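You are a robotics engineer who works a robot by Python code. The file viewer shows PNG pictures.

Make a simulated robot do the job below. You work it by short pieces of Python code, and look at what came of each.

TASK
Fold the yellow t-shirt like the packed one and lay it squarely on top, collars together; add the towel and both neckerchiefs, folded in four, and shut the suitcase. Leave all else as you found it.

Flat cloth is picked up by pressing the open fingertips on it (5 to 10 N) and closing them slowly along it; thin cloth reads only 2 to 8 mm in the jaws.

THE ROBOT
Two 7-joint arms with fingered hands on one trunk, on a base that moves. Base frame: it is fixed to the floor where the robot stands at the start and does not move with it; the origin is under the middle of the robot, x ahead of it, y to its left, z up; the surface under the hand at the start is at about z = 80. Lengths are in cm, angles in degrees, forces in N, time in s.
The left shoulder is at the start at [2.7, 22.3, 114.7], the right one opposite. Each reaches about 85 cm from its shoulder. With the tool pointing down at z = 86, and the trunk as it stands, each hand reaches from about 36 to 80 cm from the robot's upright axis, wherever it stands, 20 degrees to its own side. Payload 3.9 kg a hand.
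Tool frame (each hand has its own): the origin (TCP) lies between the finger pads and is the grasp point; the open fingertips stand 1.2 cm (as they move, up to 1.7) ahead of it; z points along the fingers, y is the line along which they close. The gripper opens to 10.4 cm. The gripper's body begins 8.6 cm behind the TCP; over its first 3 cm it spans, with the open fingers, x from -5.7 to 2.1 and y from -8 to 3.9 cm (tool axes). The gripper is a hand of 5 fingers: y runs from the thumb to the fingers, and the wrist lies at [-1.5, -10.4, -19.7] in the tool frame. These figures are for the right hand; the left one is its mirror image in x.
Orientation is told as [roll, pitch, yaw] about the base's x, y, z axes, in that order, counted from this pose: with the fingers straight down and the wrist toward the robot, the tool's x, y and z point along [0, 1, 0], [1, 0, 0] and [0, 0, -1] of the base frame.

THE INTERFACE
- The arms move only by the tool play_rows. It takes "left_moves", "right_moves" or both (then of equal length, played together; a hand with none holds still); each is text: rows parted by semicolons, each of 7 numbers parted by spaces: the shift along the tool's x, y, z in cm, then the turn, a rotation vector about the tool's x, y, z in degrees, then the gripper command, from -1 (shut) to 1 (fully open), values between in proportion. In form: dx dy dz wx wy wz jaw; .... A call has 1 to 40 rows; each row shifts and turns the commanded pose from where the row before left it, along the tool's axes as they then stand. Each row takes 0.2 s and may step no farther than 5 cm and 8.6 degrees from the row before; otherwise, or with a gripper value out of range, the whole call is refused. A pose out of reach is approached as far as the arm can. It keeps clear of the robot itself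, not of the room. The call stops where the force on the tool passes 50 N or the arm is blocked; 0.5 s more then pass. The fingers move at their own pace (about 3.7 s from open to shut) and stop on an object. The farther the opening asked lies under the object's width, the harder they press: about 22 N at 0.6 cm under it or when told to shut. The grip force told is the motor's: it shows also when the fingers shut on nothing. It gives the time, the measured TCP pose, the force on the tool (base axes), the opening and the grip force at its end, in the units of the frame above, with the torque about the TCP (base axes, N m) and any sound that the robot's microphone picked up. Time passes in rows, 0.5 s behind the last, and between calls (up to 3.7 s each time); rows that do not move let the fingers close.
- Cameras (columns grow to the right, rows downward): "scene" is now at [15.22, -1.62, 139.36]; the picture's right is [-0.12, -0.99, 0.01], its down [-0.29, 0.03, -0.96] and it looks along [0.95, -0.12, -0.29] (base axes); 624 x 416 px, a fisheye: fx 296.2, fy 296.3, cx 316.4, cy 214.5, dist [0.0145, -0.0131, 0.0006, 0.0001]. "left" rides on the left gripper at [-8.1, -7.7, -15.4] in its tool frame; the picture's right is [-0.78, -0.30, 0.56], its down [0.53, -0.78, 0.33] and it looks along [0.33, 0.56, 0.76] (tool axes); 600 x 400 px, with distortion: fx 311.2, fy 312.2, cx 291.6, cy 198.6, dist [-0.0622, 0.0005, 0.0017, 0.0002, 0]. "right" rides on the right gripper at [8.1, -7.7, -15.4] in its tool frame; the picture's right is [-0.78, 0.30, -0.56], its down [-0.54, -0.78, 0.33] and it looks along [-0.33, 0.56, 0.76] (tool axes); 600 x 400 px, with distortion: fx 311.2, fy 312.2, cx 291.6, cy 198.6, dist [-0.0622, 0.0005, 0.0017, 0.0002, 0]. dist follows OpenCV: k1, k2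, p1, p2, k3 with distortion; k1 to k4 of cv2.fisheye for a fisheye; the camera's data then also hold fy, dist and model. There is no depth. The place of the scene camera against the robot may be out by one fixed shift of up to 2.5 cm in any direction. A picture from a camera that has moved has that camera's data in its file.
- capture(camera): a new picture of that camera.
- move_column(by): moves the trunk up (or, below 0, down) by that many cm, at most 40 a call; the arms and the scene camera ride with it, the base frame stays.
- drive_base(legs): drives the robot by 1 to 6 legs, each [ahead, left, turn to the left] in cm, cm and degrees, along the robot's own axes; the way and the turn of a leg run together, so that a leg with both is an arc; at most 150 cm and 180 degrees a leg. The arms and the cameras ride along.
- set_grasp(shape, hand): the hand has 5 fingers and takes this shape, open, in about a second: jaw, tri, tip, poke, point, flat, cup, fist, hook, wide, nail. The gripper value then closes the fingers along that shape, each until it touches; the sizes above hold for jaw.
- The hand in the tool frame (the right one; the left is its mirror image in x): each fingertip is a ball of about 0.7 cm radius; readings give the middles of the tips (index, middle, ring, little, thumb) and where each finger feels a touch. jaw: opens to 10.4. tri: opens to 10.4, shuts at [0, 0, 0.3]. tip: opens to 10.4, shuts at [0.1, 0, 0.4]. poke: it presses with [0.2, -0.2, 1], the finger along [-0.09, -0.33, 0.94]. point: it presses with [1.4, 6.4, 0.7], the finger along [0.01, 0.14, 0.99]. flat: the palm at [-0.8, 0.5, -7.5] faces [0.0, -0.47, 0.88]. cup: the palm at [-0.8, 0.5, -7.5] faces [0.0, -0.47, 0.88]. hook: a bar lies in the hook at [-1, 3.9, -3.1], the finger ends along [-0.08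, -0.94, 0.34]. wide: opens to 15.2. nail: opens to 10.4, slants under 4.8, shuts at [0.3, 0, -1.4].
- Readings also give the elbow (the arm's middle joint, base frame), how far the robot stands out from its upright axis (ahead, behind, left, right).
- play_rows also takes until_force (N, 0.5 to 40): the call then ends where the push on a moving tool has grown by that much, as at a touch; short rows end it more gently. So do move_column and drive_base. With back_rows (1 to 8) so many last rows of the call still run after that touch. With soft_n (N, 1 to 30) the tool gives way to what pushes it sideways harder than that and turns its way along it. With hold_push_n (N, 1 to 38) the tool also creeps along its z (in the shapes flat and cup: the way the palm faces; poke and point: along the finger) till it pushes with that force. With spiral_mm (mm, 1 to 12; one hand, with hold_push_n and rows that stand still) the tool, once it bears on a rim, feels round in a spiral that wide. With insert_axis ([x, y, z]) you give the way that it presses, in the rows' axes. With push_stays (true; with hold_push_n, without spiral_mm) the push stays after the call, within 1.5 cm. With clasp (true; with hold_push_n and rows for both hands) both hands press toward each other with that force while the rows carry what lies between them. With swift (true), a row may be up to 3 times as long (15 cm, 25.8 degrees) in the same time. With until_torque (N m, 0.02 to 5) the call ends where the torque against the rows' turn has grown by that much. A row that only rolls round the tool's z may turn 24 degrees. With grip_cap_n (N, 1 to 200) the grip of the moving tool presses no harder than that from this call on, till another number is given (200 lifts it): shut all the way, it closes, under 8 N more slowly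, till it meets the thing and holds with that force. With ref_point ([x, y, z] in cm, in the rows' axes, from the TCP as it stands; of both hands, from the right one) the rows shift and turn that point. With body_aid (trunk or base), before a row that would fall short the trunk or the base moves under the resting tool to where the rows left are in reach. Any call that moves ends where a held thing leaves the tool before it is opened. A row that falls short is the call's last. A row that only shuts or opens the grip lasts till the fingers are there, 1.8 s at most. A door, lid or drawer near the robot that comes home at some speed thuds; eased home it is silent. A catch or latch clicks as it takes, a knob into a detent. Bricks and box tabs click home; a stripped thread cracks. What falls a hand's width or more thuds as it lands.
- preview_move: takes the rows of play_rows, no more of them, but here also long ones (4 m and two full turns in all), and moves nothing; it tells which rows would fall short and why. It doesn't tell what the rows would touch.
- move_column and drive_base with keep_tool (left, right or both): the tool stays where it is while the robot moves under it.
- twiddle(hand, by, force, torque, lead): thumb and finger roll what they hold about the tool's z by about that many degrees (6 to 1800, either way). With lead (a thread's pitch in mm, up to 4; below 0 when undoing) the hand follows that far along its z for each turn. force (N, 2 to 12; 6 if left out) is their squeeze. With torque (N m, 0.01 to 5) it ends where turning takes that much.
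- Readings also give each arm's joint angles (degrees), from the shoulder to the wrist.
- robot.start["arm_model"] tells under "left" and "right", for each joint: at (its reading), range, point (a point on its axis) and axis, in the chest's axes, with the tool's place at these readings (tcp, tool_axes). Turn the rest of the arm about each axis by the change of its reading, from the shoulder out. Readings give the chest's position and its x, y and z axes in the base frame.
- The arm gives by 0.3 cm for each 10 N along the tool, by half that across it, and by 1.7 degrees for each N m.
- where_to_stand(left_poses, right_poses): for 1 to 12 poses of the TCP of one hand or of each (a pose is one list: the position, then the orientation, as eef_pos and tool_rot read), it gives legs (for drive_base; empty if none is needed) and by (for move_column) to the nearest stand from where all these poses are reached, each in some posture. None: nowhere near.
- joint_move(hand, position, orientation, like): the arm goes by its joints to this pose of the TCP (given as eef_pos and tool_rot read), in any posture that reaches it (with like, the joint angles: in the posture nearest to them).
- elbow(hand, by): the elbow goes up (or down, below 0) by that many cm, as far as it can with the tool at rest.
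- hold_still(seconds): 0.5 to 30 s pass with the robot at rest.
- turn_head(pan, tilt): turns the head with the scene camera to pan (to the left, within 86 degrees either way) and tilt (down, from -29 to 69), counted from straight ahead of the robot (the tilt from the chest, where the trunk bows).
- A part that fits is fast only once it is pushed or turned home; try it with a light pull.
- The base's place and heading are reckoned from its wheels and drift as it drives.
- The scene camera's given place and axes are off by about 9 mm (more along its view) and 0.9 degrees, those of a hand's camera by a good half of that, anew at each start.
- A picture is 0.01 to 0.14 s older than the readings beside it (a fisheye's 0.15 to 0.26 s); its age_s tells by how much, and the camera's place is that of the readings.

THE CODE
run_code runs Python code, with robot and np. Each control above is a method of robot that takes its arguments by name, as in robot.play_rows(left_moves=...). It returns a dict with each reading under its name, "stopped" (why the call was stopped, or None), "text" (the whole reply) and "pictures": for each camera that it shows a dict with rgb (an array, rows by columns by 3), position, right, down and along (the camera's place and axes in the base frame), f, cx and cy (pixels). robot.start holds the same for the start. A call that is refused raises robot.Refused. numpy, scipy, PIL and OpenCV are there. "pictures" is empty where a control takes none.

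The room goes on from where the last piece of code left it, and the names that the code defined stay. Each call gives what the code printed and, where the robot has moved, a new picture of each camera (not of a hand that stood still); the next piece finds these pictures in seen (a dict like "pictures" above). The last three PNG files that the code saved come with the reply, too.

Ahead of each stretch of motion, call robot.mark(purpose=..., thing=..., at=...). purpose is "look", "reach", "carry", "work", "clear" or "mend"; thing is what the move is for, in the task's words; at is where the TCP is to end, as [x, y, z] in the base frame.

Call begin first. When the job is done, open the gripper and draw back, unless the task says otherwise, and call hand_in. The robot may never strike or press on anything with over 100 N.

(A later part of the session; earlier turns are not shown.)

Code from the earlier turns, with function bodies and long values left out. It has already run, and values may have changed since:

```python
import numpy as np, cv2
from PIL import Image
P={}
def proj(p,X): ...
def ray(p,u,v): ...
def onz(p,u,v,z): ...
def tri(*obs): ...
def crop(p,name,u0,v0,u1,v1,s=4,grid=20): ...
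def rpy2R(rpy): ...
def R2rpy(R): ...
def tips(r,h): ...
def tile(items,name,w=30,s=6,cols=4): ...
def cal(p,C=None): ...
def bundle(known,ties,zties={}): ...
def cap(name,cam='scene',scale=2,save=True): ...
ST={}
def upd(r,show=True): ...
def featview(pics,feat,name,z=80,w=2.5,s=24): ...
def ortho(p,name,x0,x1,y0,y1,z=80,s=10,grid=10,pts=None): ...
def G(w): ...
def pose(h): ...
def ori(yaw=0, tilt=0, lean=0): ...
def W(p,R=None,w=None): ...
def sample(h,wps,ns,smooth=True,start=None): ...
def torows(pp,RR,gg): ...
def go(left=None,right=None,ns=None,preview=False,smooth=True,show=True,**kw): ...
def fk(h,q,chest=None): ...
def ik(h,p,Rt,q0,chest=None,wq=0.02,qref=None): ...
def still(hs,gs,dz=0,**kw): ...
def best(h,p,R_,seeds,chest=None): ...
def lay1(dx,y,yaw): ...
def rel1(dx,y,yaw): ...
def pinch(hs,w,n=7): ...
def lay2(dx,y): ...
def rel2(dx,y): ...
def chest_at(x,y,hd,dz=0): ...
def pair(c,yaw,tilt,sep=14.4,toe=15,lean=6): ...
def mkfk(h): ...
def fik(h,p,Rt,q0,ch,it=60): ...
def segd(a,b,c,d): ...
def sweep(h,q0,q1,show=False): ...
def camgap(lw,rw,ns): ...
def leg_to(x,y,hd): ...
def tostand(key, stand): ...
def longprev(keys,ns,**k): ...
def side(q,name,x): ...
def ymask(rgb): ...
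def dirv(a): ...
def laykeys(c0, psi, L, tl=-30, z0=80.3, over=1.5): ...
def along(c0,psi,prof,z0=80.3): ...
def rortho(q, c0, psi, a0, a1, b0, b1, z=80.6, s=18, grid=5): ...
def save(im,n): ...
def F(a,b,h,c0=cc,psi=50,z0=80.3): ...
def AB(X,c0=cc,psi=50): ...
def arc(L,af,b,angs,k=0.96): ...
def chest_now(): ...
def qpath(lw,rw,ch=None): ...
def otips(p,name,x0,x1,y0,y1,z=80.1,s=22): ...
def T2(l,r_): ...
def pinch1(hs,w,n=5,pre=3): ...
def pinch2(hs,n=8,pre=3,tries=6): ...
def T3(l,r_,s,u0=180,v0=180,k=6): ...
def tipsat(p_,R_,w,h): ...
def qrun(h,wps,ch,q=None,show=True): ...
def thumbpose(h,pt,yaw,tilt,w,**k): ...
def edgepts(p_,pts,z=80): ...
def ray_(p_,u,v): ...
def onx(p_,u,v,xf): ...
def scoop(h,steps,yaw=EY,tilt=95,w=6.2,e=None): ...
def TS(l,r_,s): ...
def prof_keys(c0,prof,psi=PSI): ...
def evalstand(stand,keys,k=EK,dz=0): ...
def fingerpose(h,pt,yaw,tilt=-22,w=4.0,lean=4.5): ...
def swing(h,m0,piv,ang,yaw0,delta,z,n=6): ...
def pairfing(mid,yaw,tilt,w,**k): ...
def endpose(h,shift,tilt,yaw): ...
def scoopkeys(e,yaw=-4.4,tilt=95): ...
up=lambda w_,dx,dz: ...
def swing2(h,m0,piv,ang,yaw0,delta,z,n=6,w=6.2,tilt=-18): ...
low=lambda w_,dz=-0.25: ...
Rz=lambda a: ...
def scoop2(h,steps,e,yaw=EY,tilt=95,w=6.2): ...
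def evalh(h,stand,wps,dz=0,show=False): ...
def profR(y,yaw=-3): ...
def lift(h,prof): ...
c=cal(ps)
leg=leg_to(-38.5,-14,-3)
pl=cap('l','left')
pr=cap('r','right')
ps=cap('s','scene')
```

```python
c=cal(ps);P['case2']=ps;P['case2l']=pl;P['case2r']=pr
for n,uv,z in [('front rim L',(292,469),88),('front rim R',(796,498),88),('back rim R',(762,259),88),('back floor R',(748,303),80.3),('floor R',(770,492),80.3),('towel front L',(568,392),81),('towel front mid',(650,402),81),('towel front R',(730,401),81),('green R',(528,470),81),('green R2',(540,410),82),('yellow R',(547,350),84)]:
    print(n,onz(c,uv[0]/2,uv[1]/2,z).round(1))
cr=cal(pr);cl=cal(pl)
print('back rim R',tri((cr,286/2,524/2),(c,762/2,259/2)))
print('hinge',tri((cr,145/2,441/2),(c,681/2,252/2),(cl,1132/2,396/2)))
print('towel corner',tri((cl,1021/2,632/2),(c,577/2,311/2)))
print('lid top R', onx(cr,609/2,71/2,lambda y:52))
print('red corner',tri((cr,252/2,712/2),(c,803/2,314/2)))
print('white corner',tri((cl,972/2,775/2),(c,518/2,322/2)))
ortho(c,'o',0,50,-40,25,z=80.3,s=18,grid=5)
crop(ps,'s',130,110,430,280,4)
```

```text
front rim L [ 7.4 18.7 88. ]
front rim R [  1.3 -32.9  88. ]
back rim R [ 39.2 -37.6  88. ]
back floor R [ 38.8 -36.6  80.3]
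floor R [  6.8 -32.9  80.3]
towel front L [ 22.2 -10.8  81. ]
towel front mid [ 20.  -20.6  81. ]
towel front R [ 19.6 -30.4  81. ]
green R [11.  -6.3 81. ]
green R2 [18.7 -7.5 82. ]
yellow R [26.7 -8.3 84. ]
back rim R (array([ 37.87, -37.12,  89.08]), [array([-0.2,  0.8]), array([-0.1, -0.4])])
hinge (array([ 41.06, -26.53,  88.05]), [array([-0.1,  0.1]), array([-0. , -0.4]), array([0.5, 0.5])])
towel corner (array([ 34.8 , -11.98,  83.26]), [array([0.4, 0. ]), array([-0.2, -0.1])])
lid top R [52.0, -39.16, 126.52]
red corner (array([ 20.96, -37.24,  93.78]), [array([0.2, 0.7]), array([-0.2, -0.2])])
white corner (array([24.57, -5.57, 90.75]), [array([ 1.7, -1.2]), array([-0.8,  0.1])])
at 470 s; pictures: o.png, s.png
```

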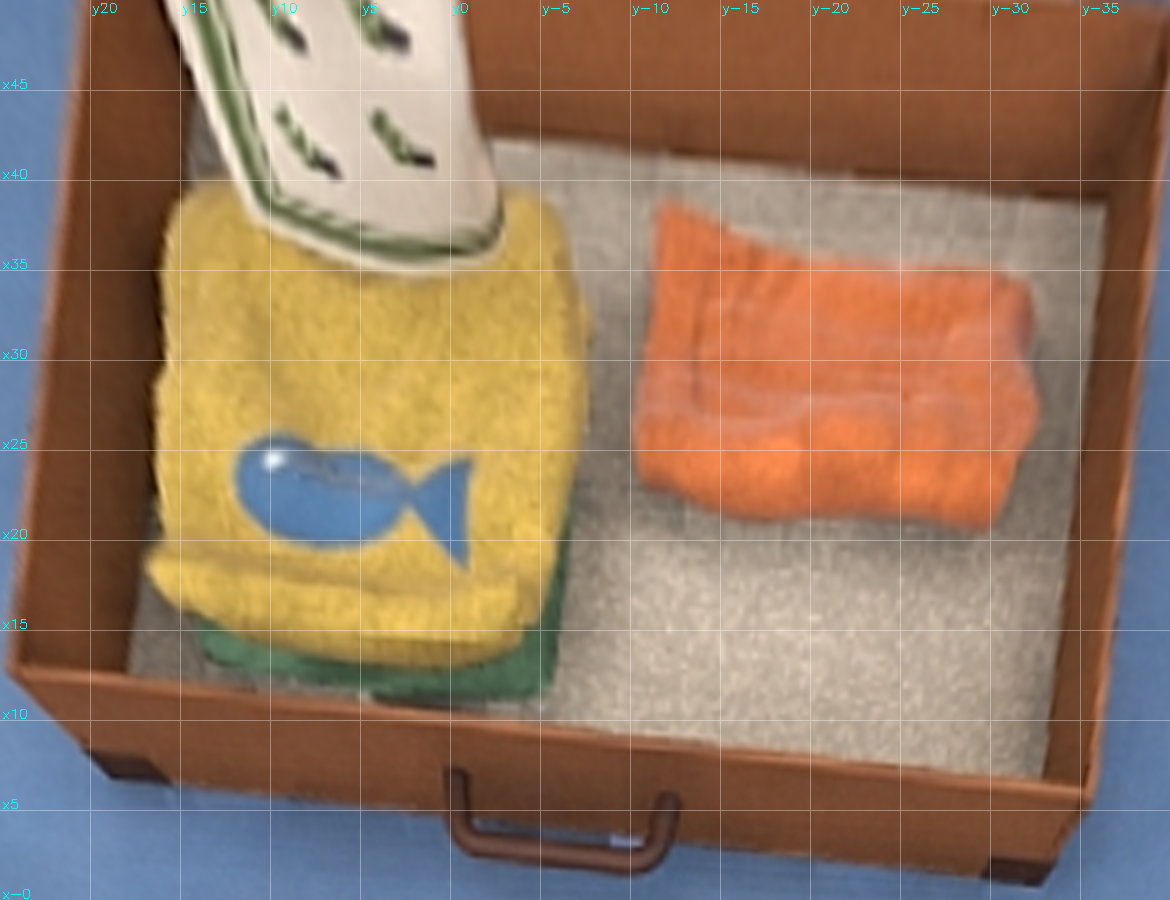

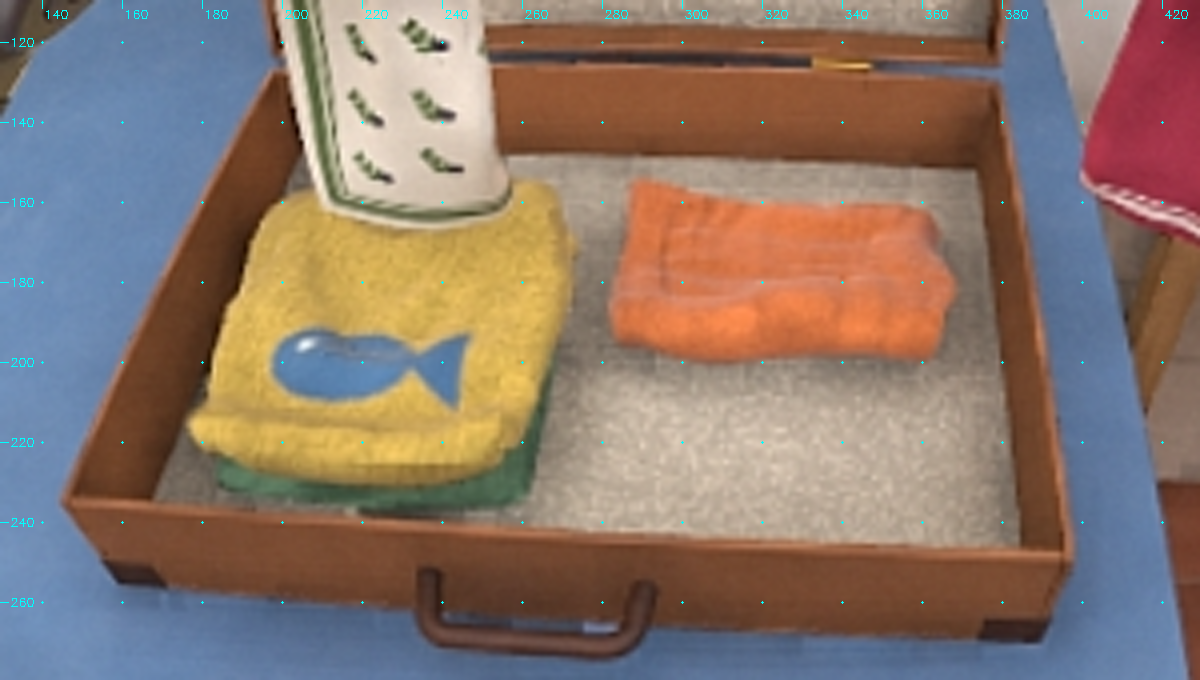

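```python
CY=-6.75;CO=np.array([1.3,-32.9,0.0]);CU=dirv(CY);CV=np.array([-CU[1],CU[0],0])
def K(u,v,z): return CO+CU*u+CV*v+[0,0,z]
def Kinv(p): p=np.array(p,float)-CO;return np.array([p@CU,p@CV,p[2]]).round(1)
def KW(u,v,z,tilt,yaw=0,w=None,lean=0): return W(K(u,v,z),ori(CY+yaw,tilt,lean),w)
def gap1(h,wps,ns):
    o='left' if h=='right' else 'right';s=1 if h=='right' else -1
    a=sample(h,wps,ns);ca=a[0]+a[1]@np.array([8.1*s,-7.7,-15.4]);p,R_=pose(o)
    return float(np.linalg.norm(ca-(p+R_@np.array([-8.1*s,-7.7,-15.4])),axis=1).min().round(1))
print(Kinv(pose('right')[0]),Kinv(pose('left')[0]))
rw=[KW(14.5,5.5,111.5,26,3),KW(14,8.7,108,20,6),KW(14,8.7,103,15,6)];ns=[5,4,4]
print(gap1('right',rw,ns))
rest=[KW(10,8.7,100,5,4),KW(5.5,8.7,93,-10),KW(6,8.7,88,-22),KW(12.5,8.7,83,-32)]
qpath(None,rw+rest)
r=go(None,rw,ns,preview=True)
```

```text
[ 16.5  -5.1 113.3] [ 16.8  34.2 113.3]
10.8
right [ 16.3 -29.1 111.5] [ 94.  38. -71. 117.  38. -90.  70.] 0.0 25.0 elb [-10. -57. 115.]
right [ 16.2 -25.9 108. ] [102.  35. -84. 114.  45. -83.  77.] 0.0 30.0 elb [-10. -56. 119.]
right [ 16.2 -25.9 103. ] [102.  35. -92. 112.  47. -78.  80.] 0.0 32.0 elb [-10. -56. 119.]
right [ 12.3 -25.4 100. ] [106.  34. -97. 114.  58. -79.  84.] 0.0 30.0 elb [ -9. -55. 121.]
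right [  7.8 -24.9  93. ] [ 103.   31. -102.  112.   68.  -78.   88.] 0.0 32.0 elb [ -8. -54. 119.]
right [  8.3 -25.   88. ] [  97.   29. -102.  101.   76.  -75.   77.] 0.0 40.0 elb [ -7. -53. 116.]
right [ 14.7 -25.7  83. ] [  89.   19. -100.   70.   85.  -75.   55.] 0.0 40.0 elb [ -5. -48. 112.]
every row is in reach
right fingertips at the last pose, as now bent (base frame): [[16.8, -25.4, 102.6], [16.6, -27.0, 102.6], [16.2, -28.7, 103.0], [16.1, -30.2, 104.2], [15.4, -25.9, 102.4]]
at 470 s; pictures: scene
```

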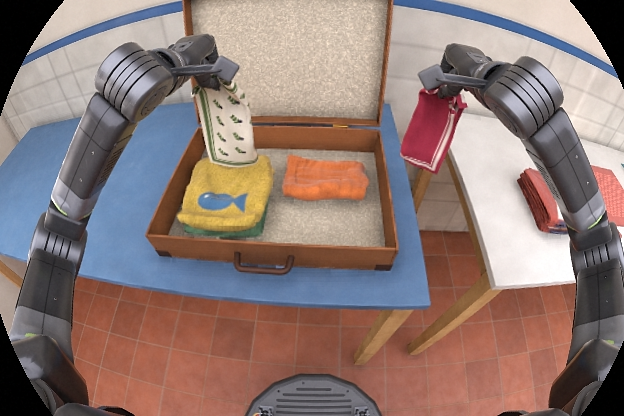

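```python
robot.mark(purpose='carry',thing='red neckerchief',at=[float(v) for v in rw[-1][0].round(1)])
r=go(None,rw,ns)
def look3(cropbox=(250,90,430,270)):
    global pl,pr,ps
    pl=cap('l','left');pr=cap('r','right');ps=cap('s','scene',save=False);crop(ps,'s',*cropbox,6)
look3()
```

```text
t 473.0 stopped: None | base [-37.21, -14.22, -3.9] trunk [-26.3, 12.8]
  left [21.95, -0.79, 113.28] [0.1, -35.1, -6.6] F [0.2, -0.1, 0.2] w 0.0 g 22.5 elb [-6.8, 24.7, 104.5] q [68.0, 37.0, -39.0, 116.5, 24.1, -84.0, 45.1]
  right [16.22, -25.83, 103.03] [0.1, -15.1, -0.7] F [0.4, -0.1, 0.2] w 0.0 g 22.0 elb [-8.8, -51.2, 103.6] q [69.9, 25.2, -52.0, 112.4, 28.6, -97.7, 54.8]
  > right joints allow a turn about the tool's z of: [110.0, -220.0]
at 474 s; pictures: scene, right, l.png, r.png, s.png
```

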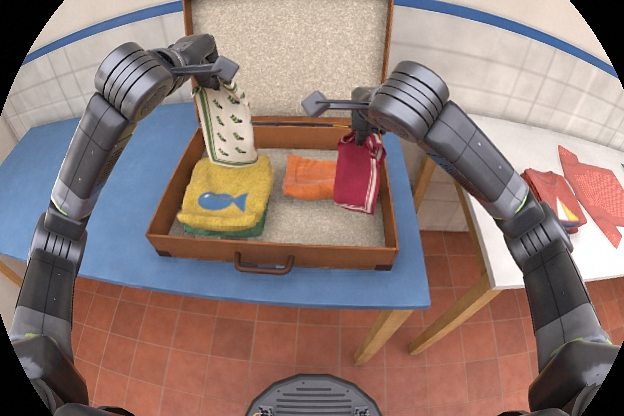

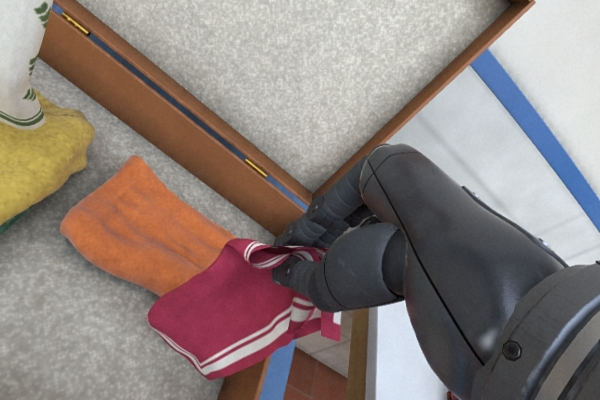

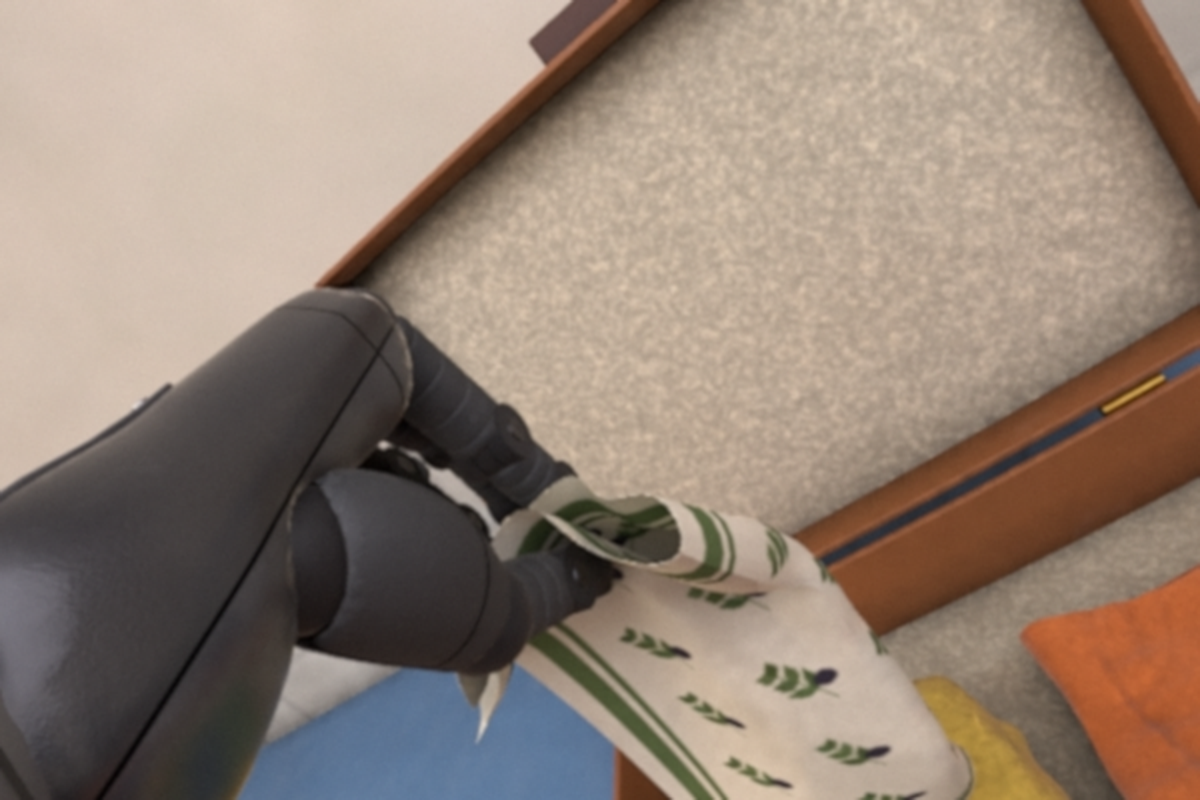

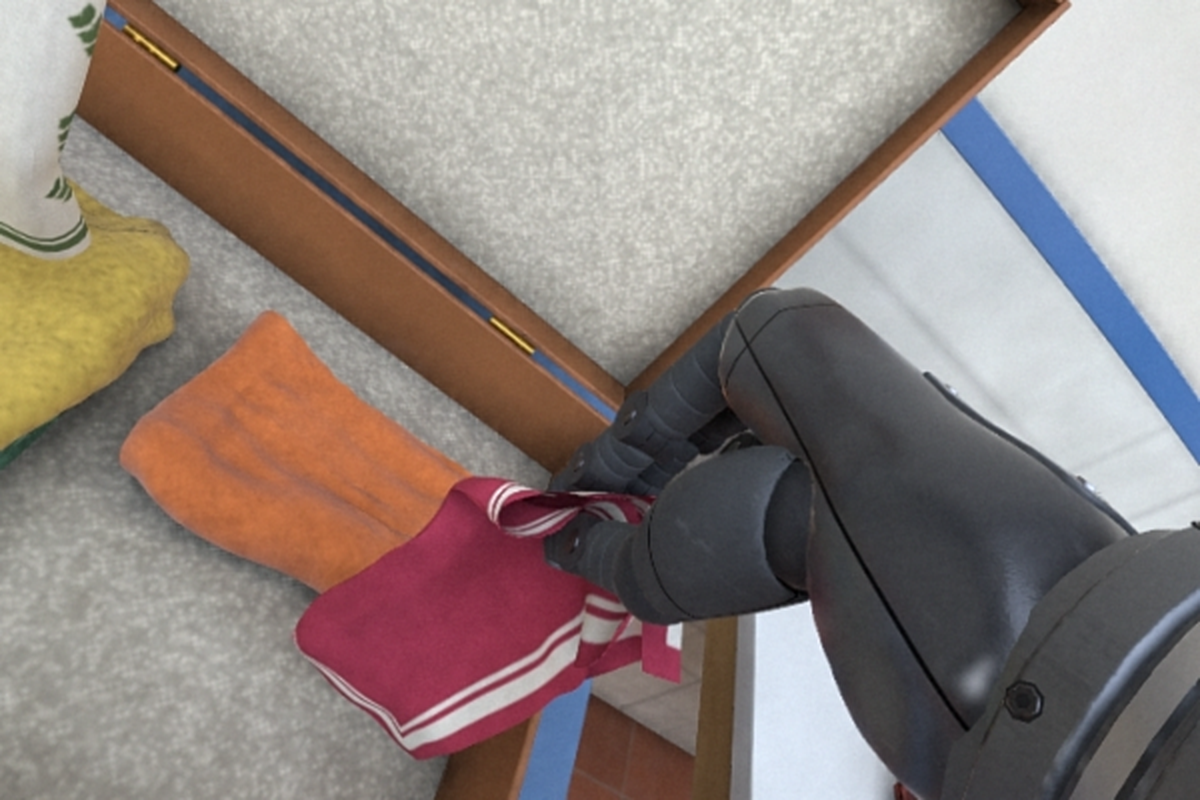

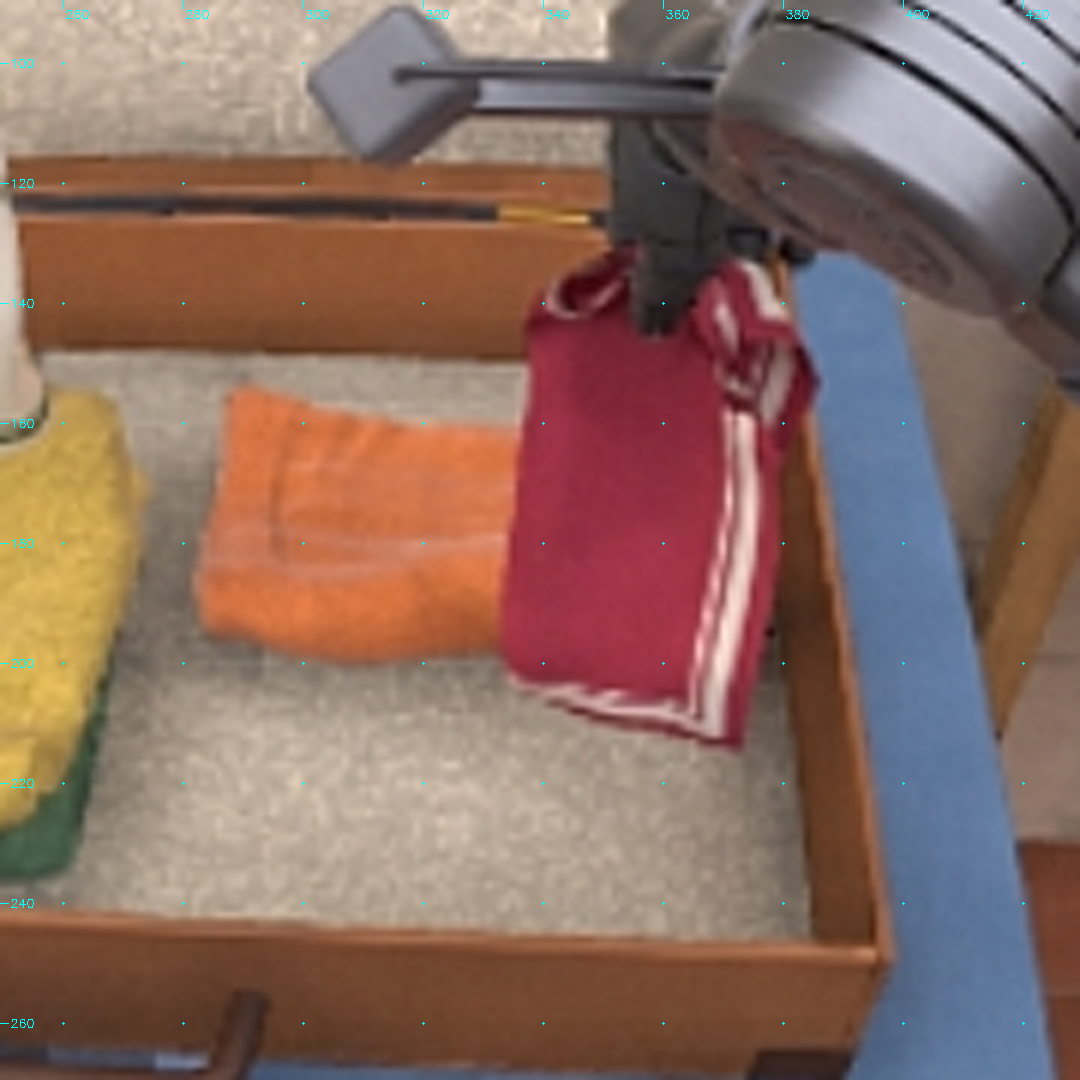

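```python
def TT(l=None,r_=None,s=None):
    p,e=T3(l,r_,s,250,90,6);return Kinv(p),np.abs(np.array(e)).max().round(1)
print('L',TT(None,(294,640),(503,672)))
print('R',TT(None,(415,760),(742,752)))
print('stripe corner',TT(None,(402,735),(700,712)))
print('top L',TT(None,(490,515),(548,305)))
print('towel FL',TT(None,(122,462),(200,612)),'towel BL',TT(None,(270,311),(238,387)))
print('tcp',Kinv(pose('right')[0]))
cr=cal(pr)
print([Kinv(onz(cr,u/2,v/2,81.5)) for u,v in [(160,510),(230,553),(310,587)]],[Kinv(onz(cr,u/2,v/2,80.3)) for u,v in [(437,798),(448,757)]],[Kinv(onz(cr,u/2,v/2,88)) for u,v in [(513,798),(530,722)]])
```

```text
L (array([13.2, 12.3, 85.6]), np.float64(2.9))
R (array([12.2,  3.3, 82.7]), np.float64(0.7))
stripe corner (array([12.2,  5.2, 85. ]), np.float64(0.6))
top L (array([ 10.7,  12.1, 104.4]), np.float64(2.2))
towel FL (array([16.9, 23.9, 83.8]), np.float64(3.8)) towel BL (array([29.1, 24.1, 85.1]), np.float64(0.8))
tcp [ 14.    8.8 103. ]
[array([16.9, 20.9, 81.5]), array([17. , 16.8, 81.5]), array([17.7, 12.3, 81.5])] [array([11.9,  0.2, 80.3]), array([14. ,  0.5, 80.3])] [array([11.1, -0. , 88. ]), array([14.6,  0.2, 88. ])]
at 474 s; pictures: none, as the robot has not moved
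```

```python
c=cal(ps)
for n,a,b in [('L',(294,640),(503,672)),('R',(415,760),(742,752))]:
    print(n,Kinv(onz(cr,a[0]/2,a[1]/2,83.3)),Kinv(onz(c,250+b[0]/6-0.5,90+b[1]/6-0.5,83.3)))
rw=[KW(17,8.5,101.2,15,6),KW(13,8.5,99.2,9,5),KW(10,8.5,97.0,2,4),KW(6,8.5,92.5,-10,2)];ns=[4,5,4,6]
print(gap1('right',rw,ns))
r=go(None,rw,ns,preview=True)
if 'every row is in reach' in r['text']:
    robot.mark(purpose='work',thing='red neckerchief',at=[float(v) for v in rw[-1][0].round(1)])
    r=go(None,rw,ns);look3()
```

```text
L [14.2 11.8 83.3] [15.1 12.5 83.3]
R [12.1  3.4 83.3] [11.7  3.4 83.3]
11.9
every row is in reach
right fingertips at the last pose, as now bent (base frame): [[8.6, -24.7, 92.0], [8.4, -26.3, 92.0], [8.0, -28.0, 92.5], [8.3, -29.5, 93.7], [7.2, -25.1, 92.3]]
t 477.9 stopped: None | base [-37.21, -14.22, -3.9] trunk [-26.3, 12.8]
  left [21.95, -0.78, 113.26] [0.1, -35.1, -6.6] F [0.3, -0.3, 0.0] w 0.0 g 22.1 elb [-6.8, 24.7, 104.5] q [68.0, 37.0, -39.0, 116.5, 24.1, -84.0, 45.1]
  right [8.24, -25.15, 92.52] [-0.1, 10.0, -4.9] F [0.3, 0.0, -0.4] w 0.0 g 21.7 elb [-9.8, -51.7, 102.0] q [66.6, 26.5, -59.3, 111.7, 45.4, -105.3, 66.2]
  > right joints allow a turn about the tool's z of: [130.0, -210.0]
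at 478 s; pictures: scene, right, l.png, r.png, s.png
```

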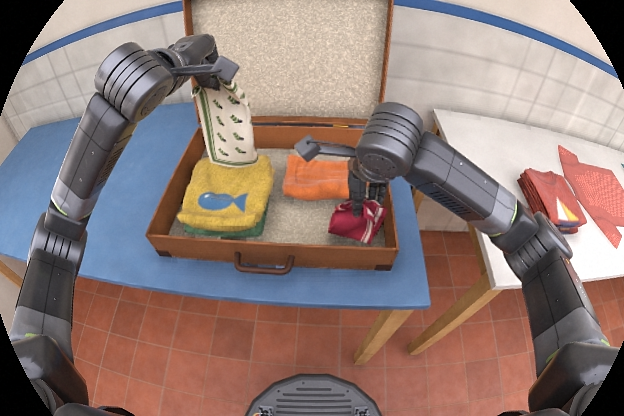

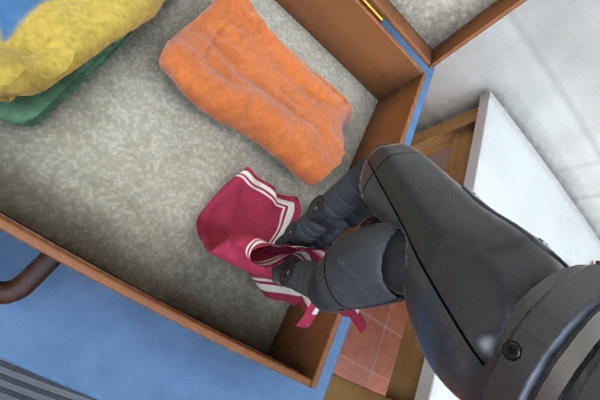

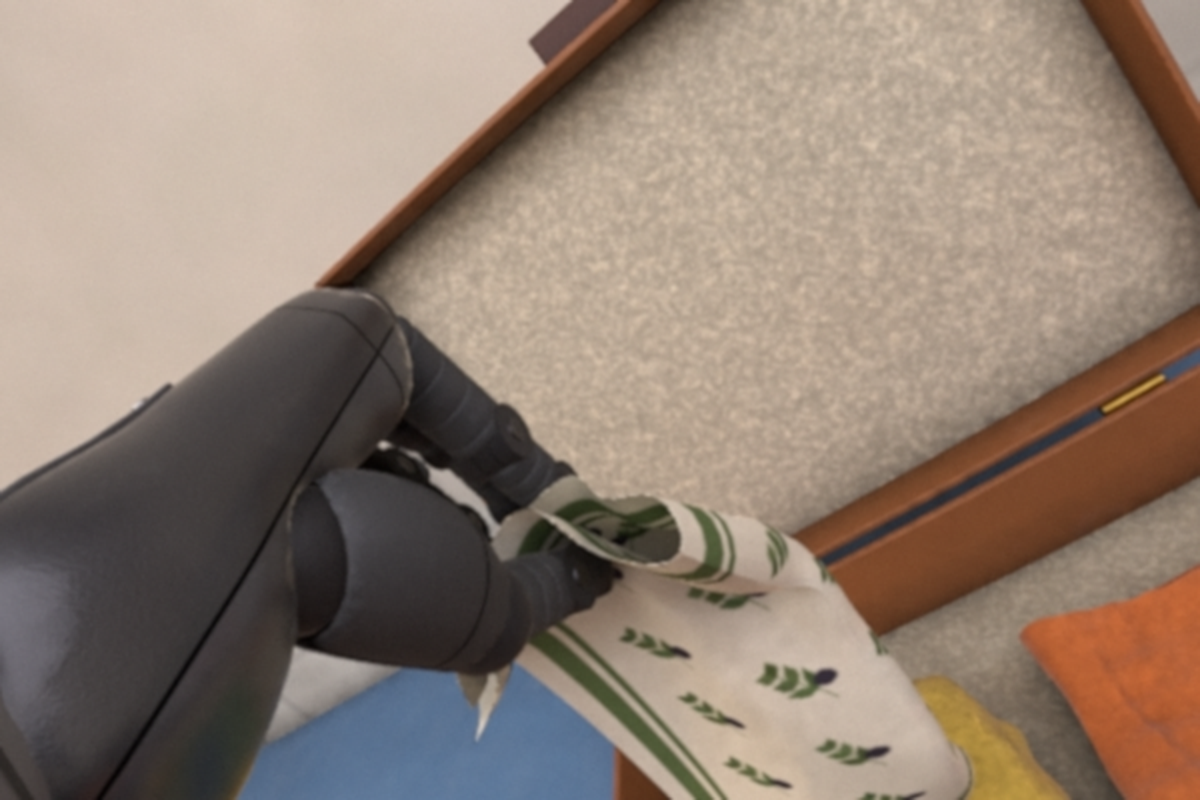

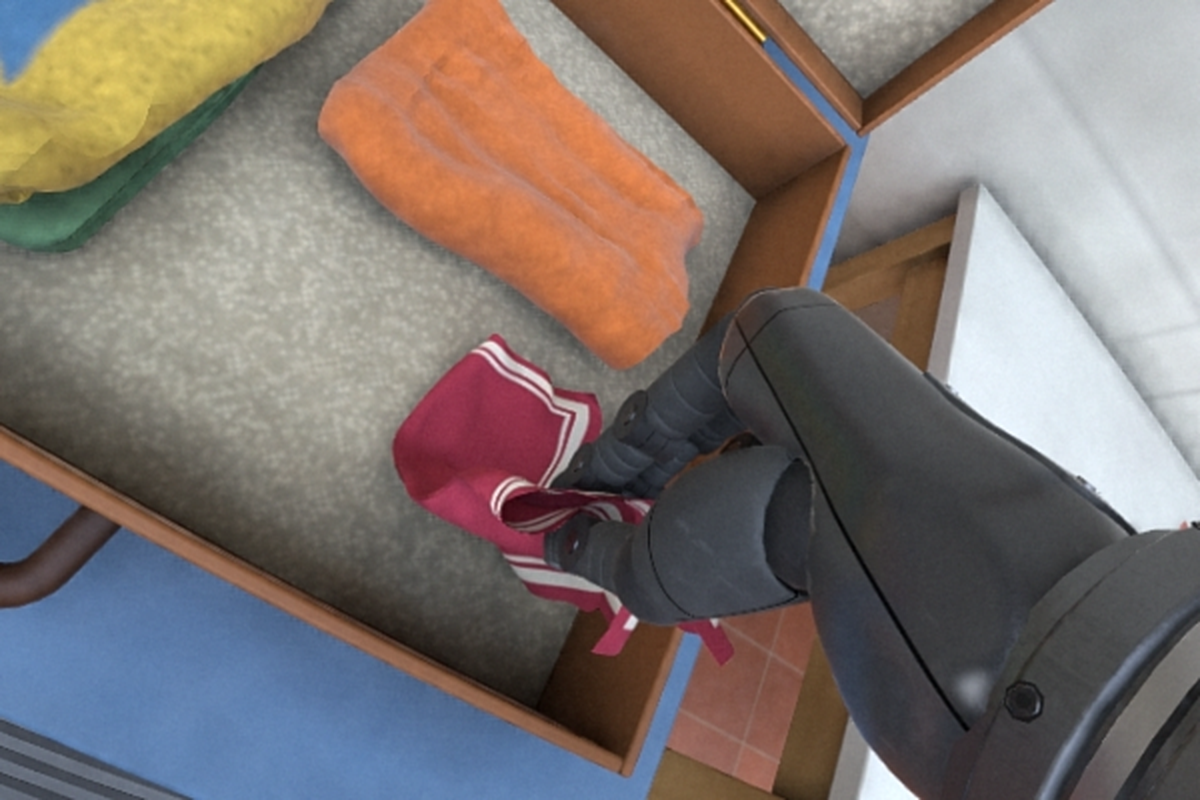

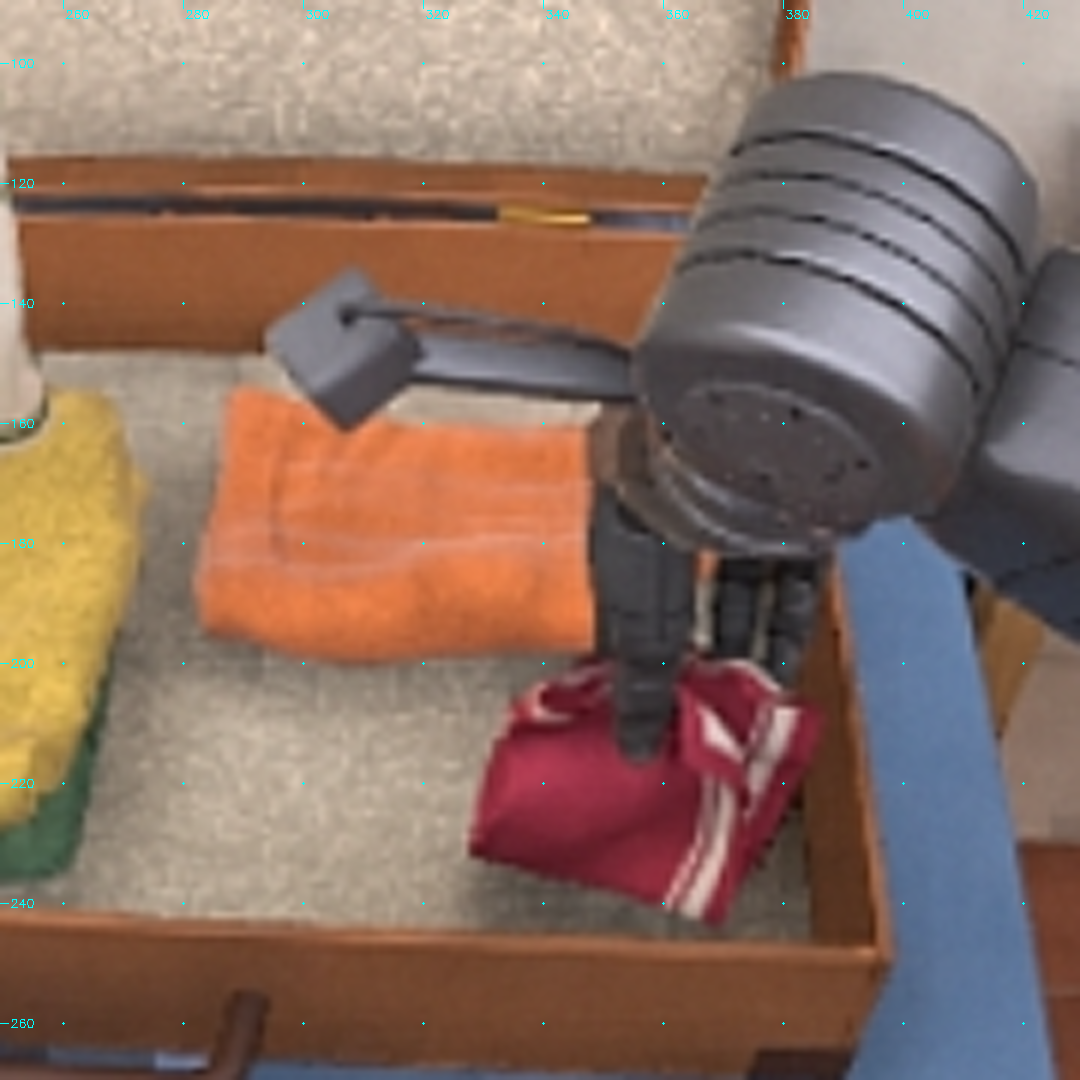

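```python
cr=cal(pr);c=cal(ps)
for n,a,z in [('L corner',(496,334),81.2),('mid',(555,387),81),('R corner',(592,394),80.7),('R edge',(602,420),80.7),('L side',(440,377),81.2),('L side2',(395,440),81.2),('floor corner',(536,708),80.3)]:
    print(n,Kinv(onz(cr,a[0]/2,a[1]/2,z)))
print('rim corner',Kinv(onz(cr,626/2,776/2,88)),'rim',Kinv(onz(cr,0,452/2,88)))
print('tcp',Kinv(pose('right')[0]))
crop(pr,'r',170,140,400,350,5)
def kortho(p,name,u0,u1,v0,v1,z=80.6,s=30):
    c_=cal(p);uu=np.arange(u1,u0,-1/s);vv=np.arange(v1,v0,-1/s)
    Pw=CO+uu[:,None,None]*CU+vv[None,:,None]*CV+np.array([0,0,z])
    return Pw
```

```text
L corner [14.9 11.6 81.2]
mid [14.6  7.5 81. ]
R corner [15.7  5.3 80.7]
R edge [14.8  4.  80.7]
L side [11.3 12.8 81.2]
L side2 [ 7.6 13.  81.2]
floor corner [ 0.3  0.3 80.3]
rim corner [-0.3 -0.1 88. ] rim [-0.3 22.8 88. ]
tcp [ 6.   8.5 92.5]
at 478 s; pictures: r.png
```

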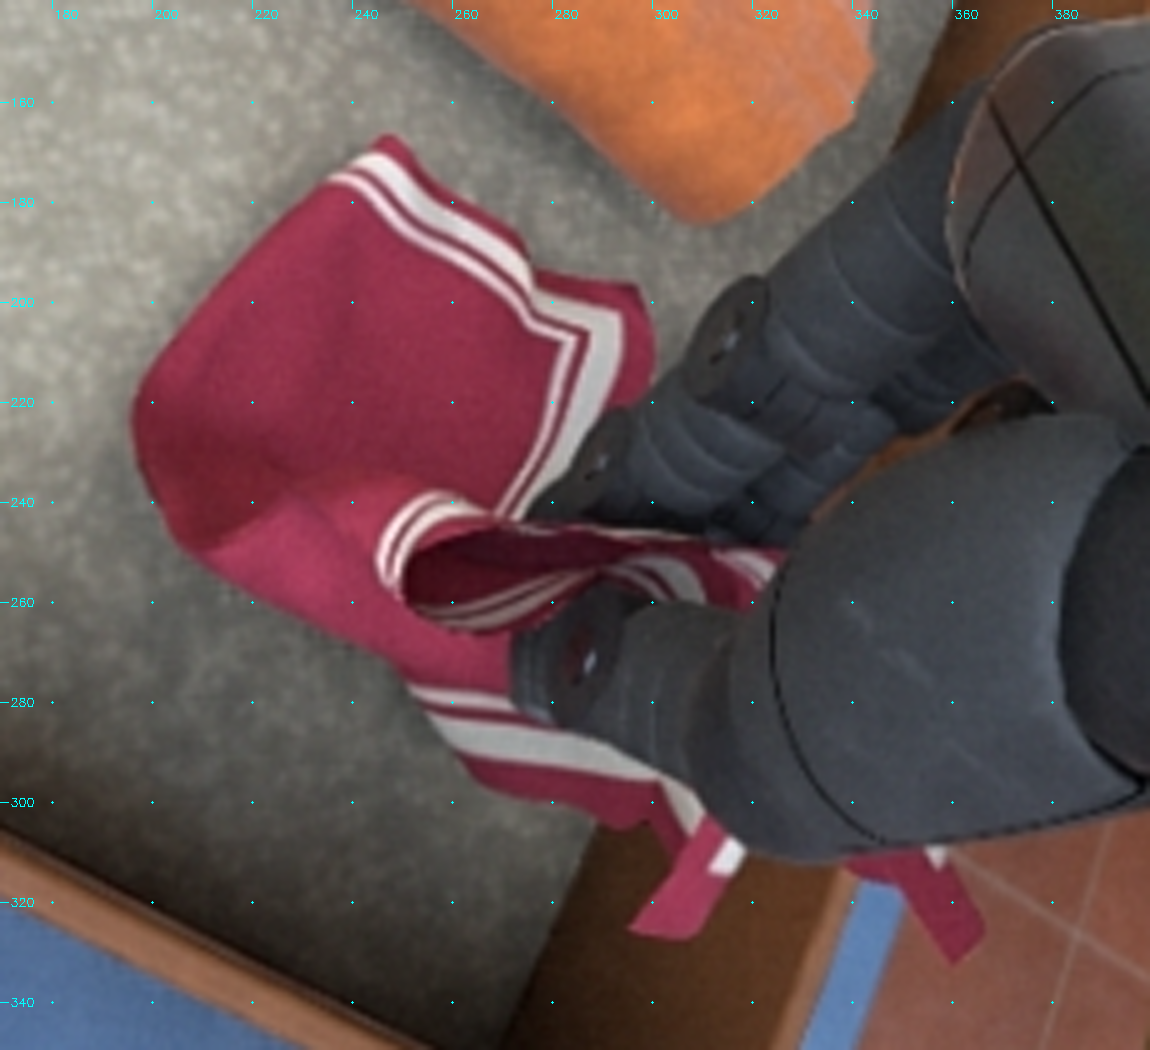

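```python
print([Kinv(onz(cr,u,v,80.7)) for u,v in [(291,205),(272,242)]])
rw=[KW(6.4,8.5,89.5,-18,0),KW(9.4,8.4,86,-27,-2),KW(12.6,8.2,83.4,-32,-3)];ns=[4,5,5]
r=go(None,rw,ns,preview=True)
if 'every row is in reach' in r['text']:
    robot.mark(purpose='work',thing='red neckerchief',at=[float(v) for v in rw[-1][0].round(1)])
    r=go(None,rw,ns);look3()
```

```text
[array([14.6,  5.4, 80.7]), array([ 9.9,  5.4, 80.7])]
every row is in reach
right fingertips at the last pose, as now bent (base frame): [[15.0, -25.8, 82.8], [14.6, -27.4, 82.8], [14.3, -29.1, 83.4], [14.9, -30.7, 84.3], [13.8, -26.1, 83.6]]
t 481.3 stopped: None | base [-37.21, -14.22, -3.9] trunk [-26.3, 12.8]
  left [21.96, -0.77, 113.27] [0.1, -35.1, -6.6] F [0.3, 0.0, 0.2] w 0.0 g 22.8 elb [-6.8, 24.7, 104.5] q [67.9, 37.1, -39.1, 116.6, 24.0, -84.0, 45.2]
  right [14.78, -26.21, 83.36] [0.2, 31.9, -9.7] F [-0.1, 0.4, -0.5] w 0.0 g 22.1 elb [-7.7, -46.8, 101.8] q [67.9, 17.2, -62.1, 71.6, 56.3, -96.0, 51.1]
  > right joints allow a turn about the tool's z of: [70.0, -90.0]
at 482 s; pictures: scene, right, l.png, r.png, s.png
```

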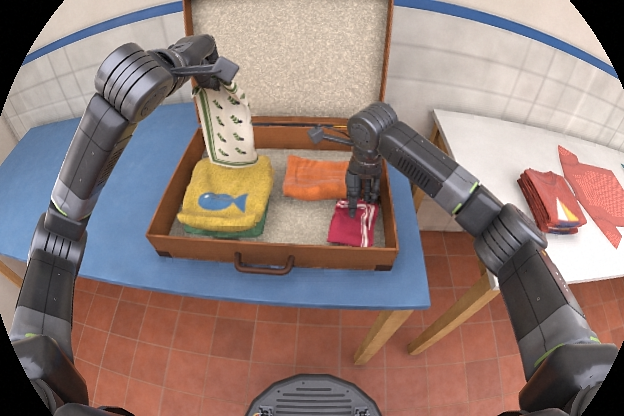

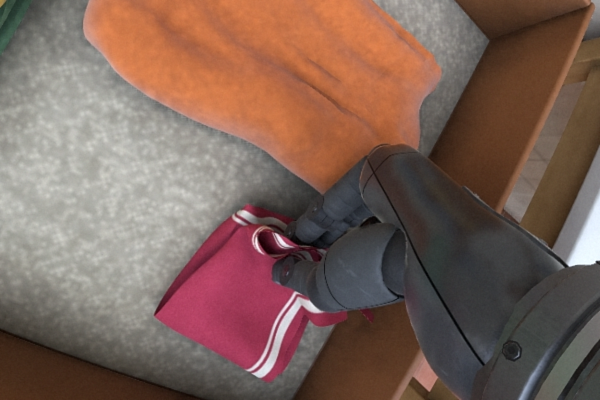

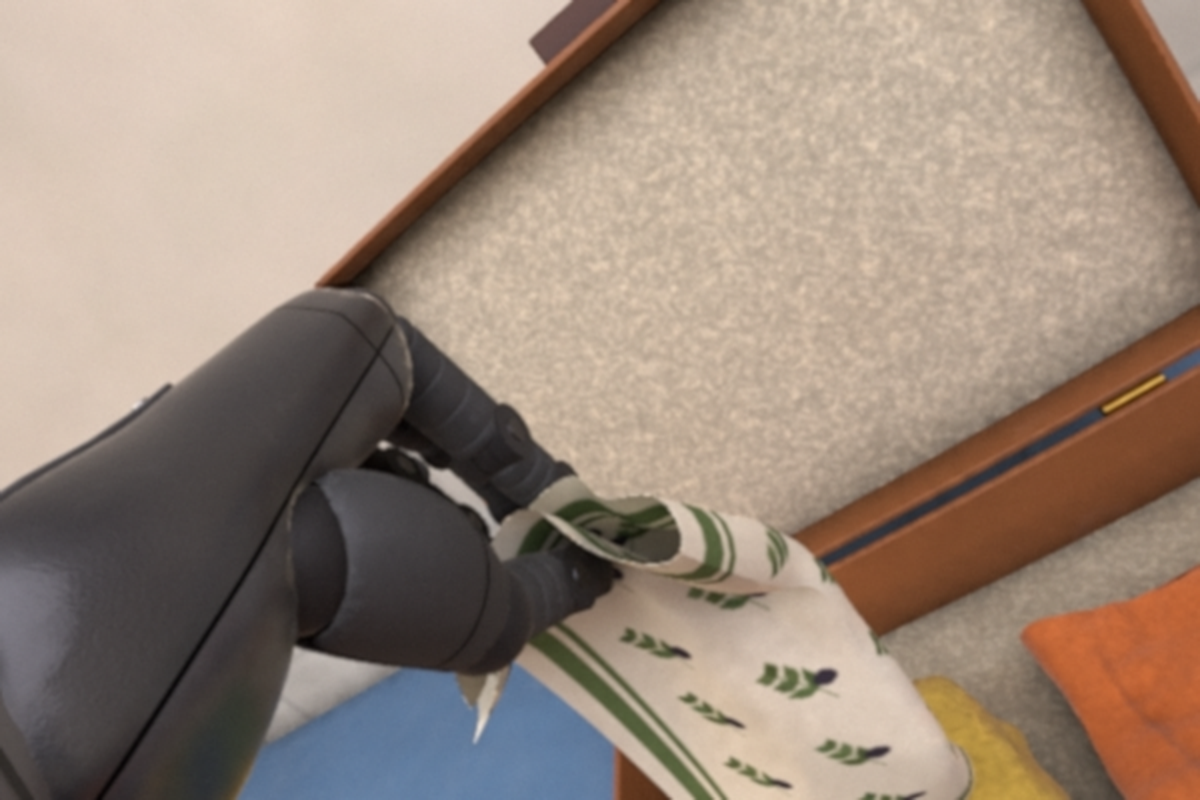

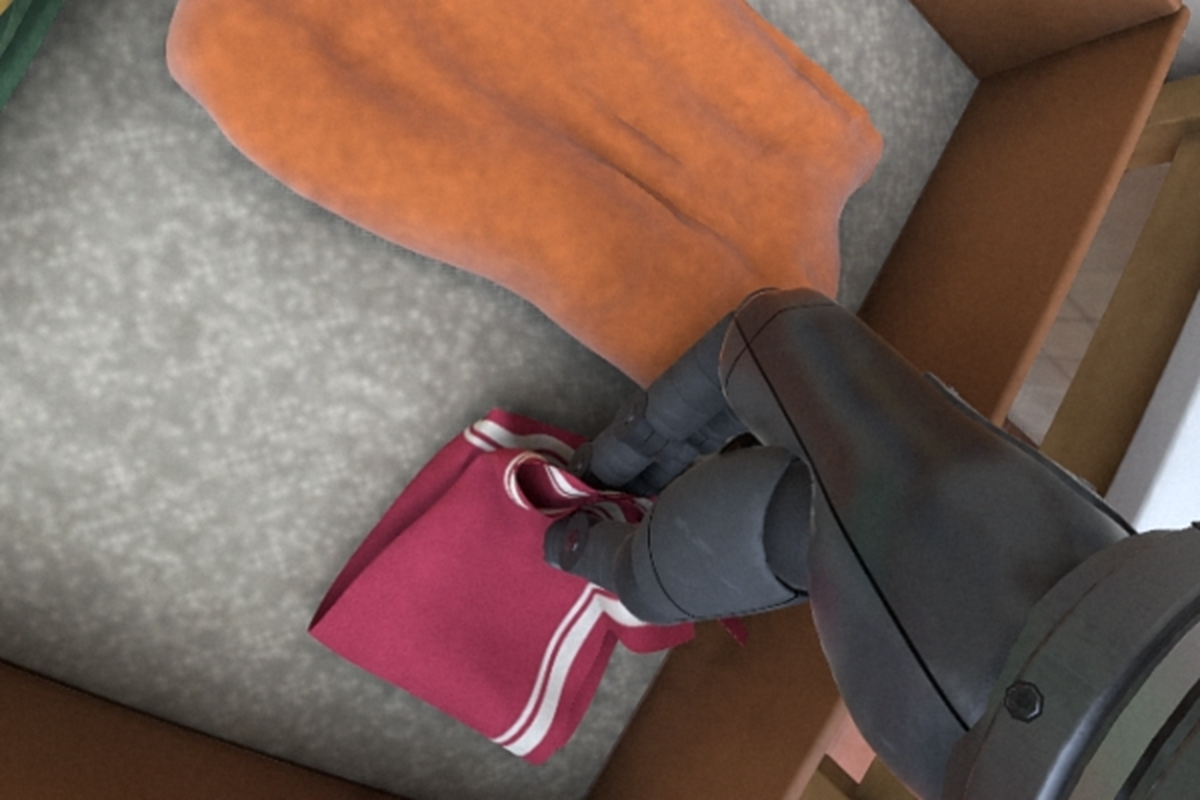

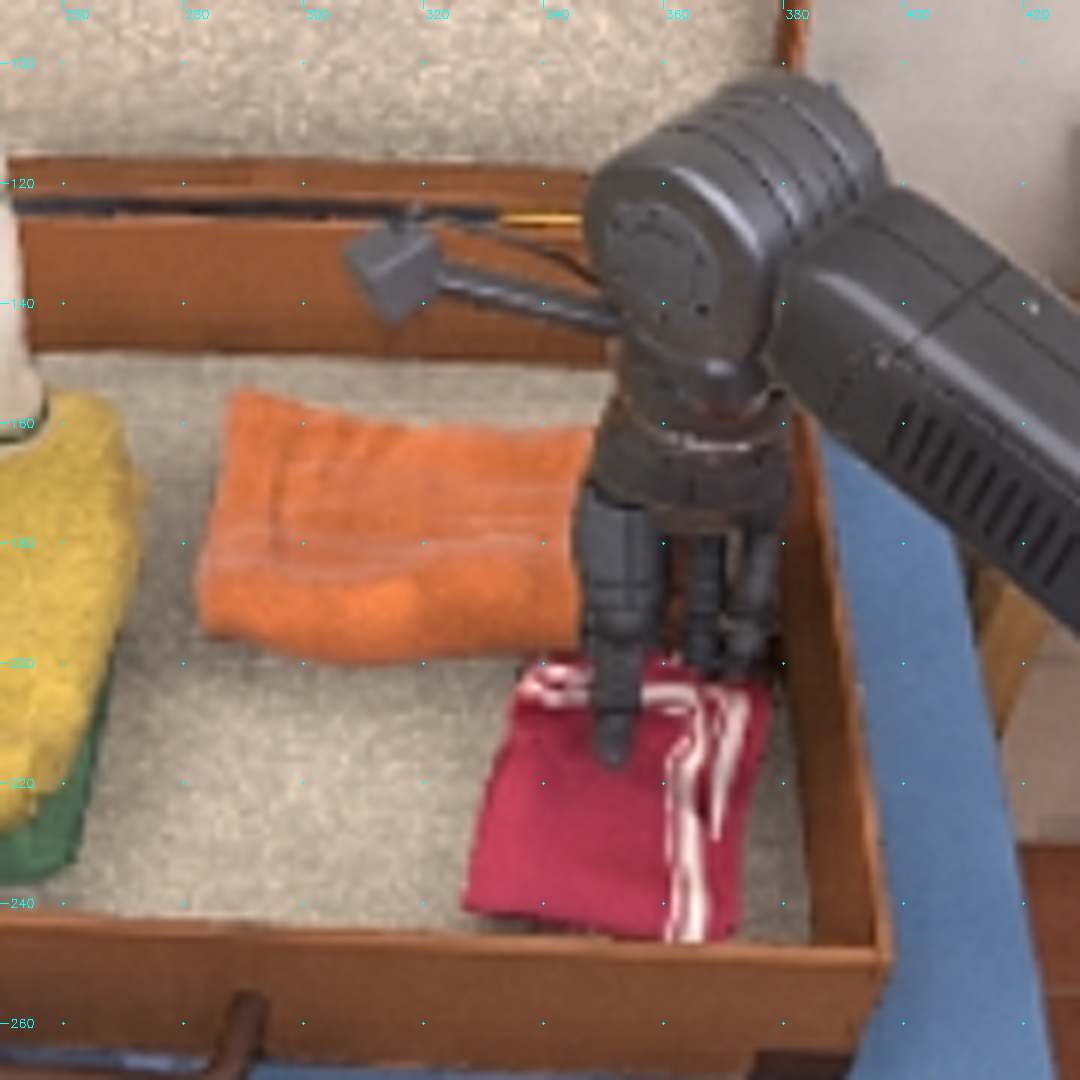

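```python
cr=cal(pr);c=cal(ps)
print('fold L',TT(None,(308,630),(464,908)),Kinv(onz(cr,154,315,82)),'fold R',Kinv(onz(cr,270,382,81.5)))
print('lower L',Kinv(onz(cr,495/2,408/2,81.2)))
print('upper L',TT(None,(505,480),(520,688)),[Kinv(onz(cr,505/2,480/2,z)) for z in (84,85,86)])
print('stripe corner',TT(None,(593,588),(675,698)))
```

```text
fold L (array([ 5.3, 13.5, 81.8]), np.float64(1.9)) [ 5.4 13.4 82. ] fold R [ 3.6  3.7 81.5]
lower L [14.  11.7 81.2]
upper L (array([12.6, 11.7, 85.5]), np.float64(3.9)) [array([12.5, 11.1, 84. ]), array([12.6, 11.4, 85. ]), array([12.8, 11.7, 86. ])]
stripe corner (array([11.5,  7.1, 86. ]), np.float64(14.5))
at 482 s; pictures: none, as the robot has not moved
```

```python
rw=[KW(12.9,8.2,83.9,-32,-3,2.4),KW(13.1,8.2,84.1,-32,-3,2.8),KW(15.8,8.1,86.2,-32,-3,2.8),KW(17,8.1,91,-26,-3,2.8),KW(15,8,97,-10,-3,2.8)];ns=[4,2,5,4,4]
r=go(None,rw,ns,preview=True)
if 'every row is in reach' in r['text']:
    robot.mark(purpose='clear',thing='red neckerchief',at=[float(v) for v in rw[-1][0].round(1)])
    r=go(None,rw,ns);look3()
```

```text
every row is in reach
right fingertips at the last pose, as now bent (base frame): [[17.6, -26.3, 96.5], [17.2, -27.9, 96.5], [16.8, -29.5, 97.0], [16.9, -31.1, 98.2], [16.2, -26.6, 96.8]]
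t 485.9 stopped: None | base [-37.21, -14.22, -3.9] trunk [-26.3, 12.8]
  left [21.97, -0.78, 113.26] [0.1, -35.1, -6.6] F [0.1, -0.3, 0.2] w 0.0 g 21.8 elb [-6.8, 24.7, 104.5] q [68.0, 37.0, -39.0, 116.5, 24.1, -84.0, 45.1]
  right [17.18, -26.75, 97.02] [0.0, 10.2, -9.9] F [0.4, 0.1, -0.4] w 2.86 g 0.1 elb [-6.9, -49.6, 107.2] q [77.8, 22.3, -60.5, 90.3, 49.3, -100.4, 59.7]
  > right joints allow a turn about the tool's z of: [100.0, -120.0]
at 486 s; pictures: scene, right, l.png, r.png, s.png
```

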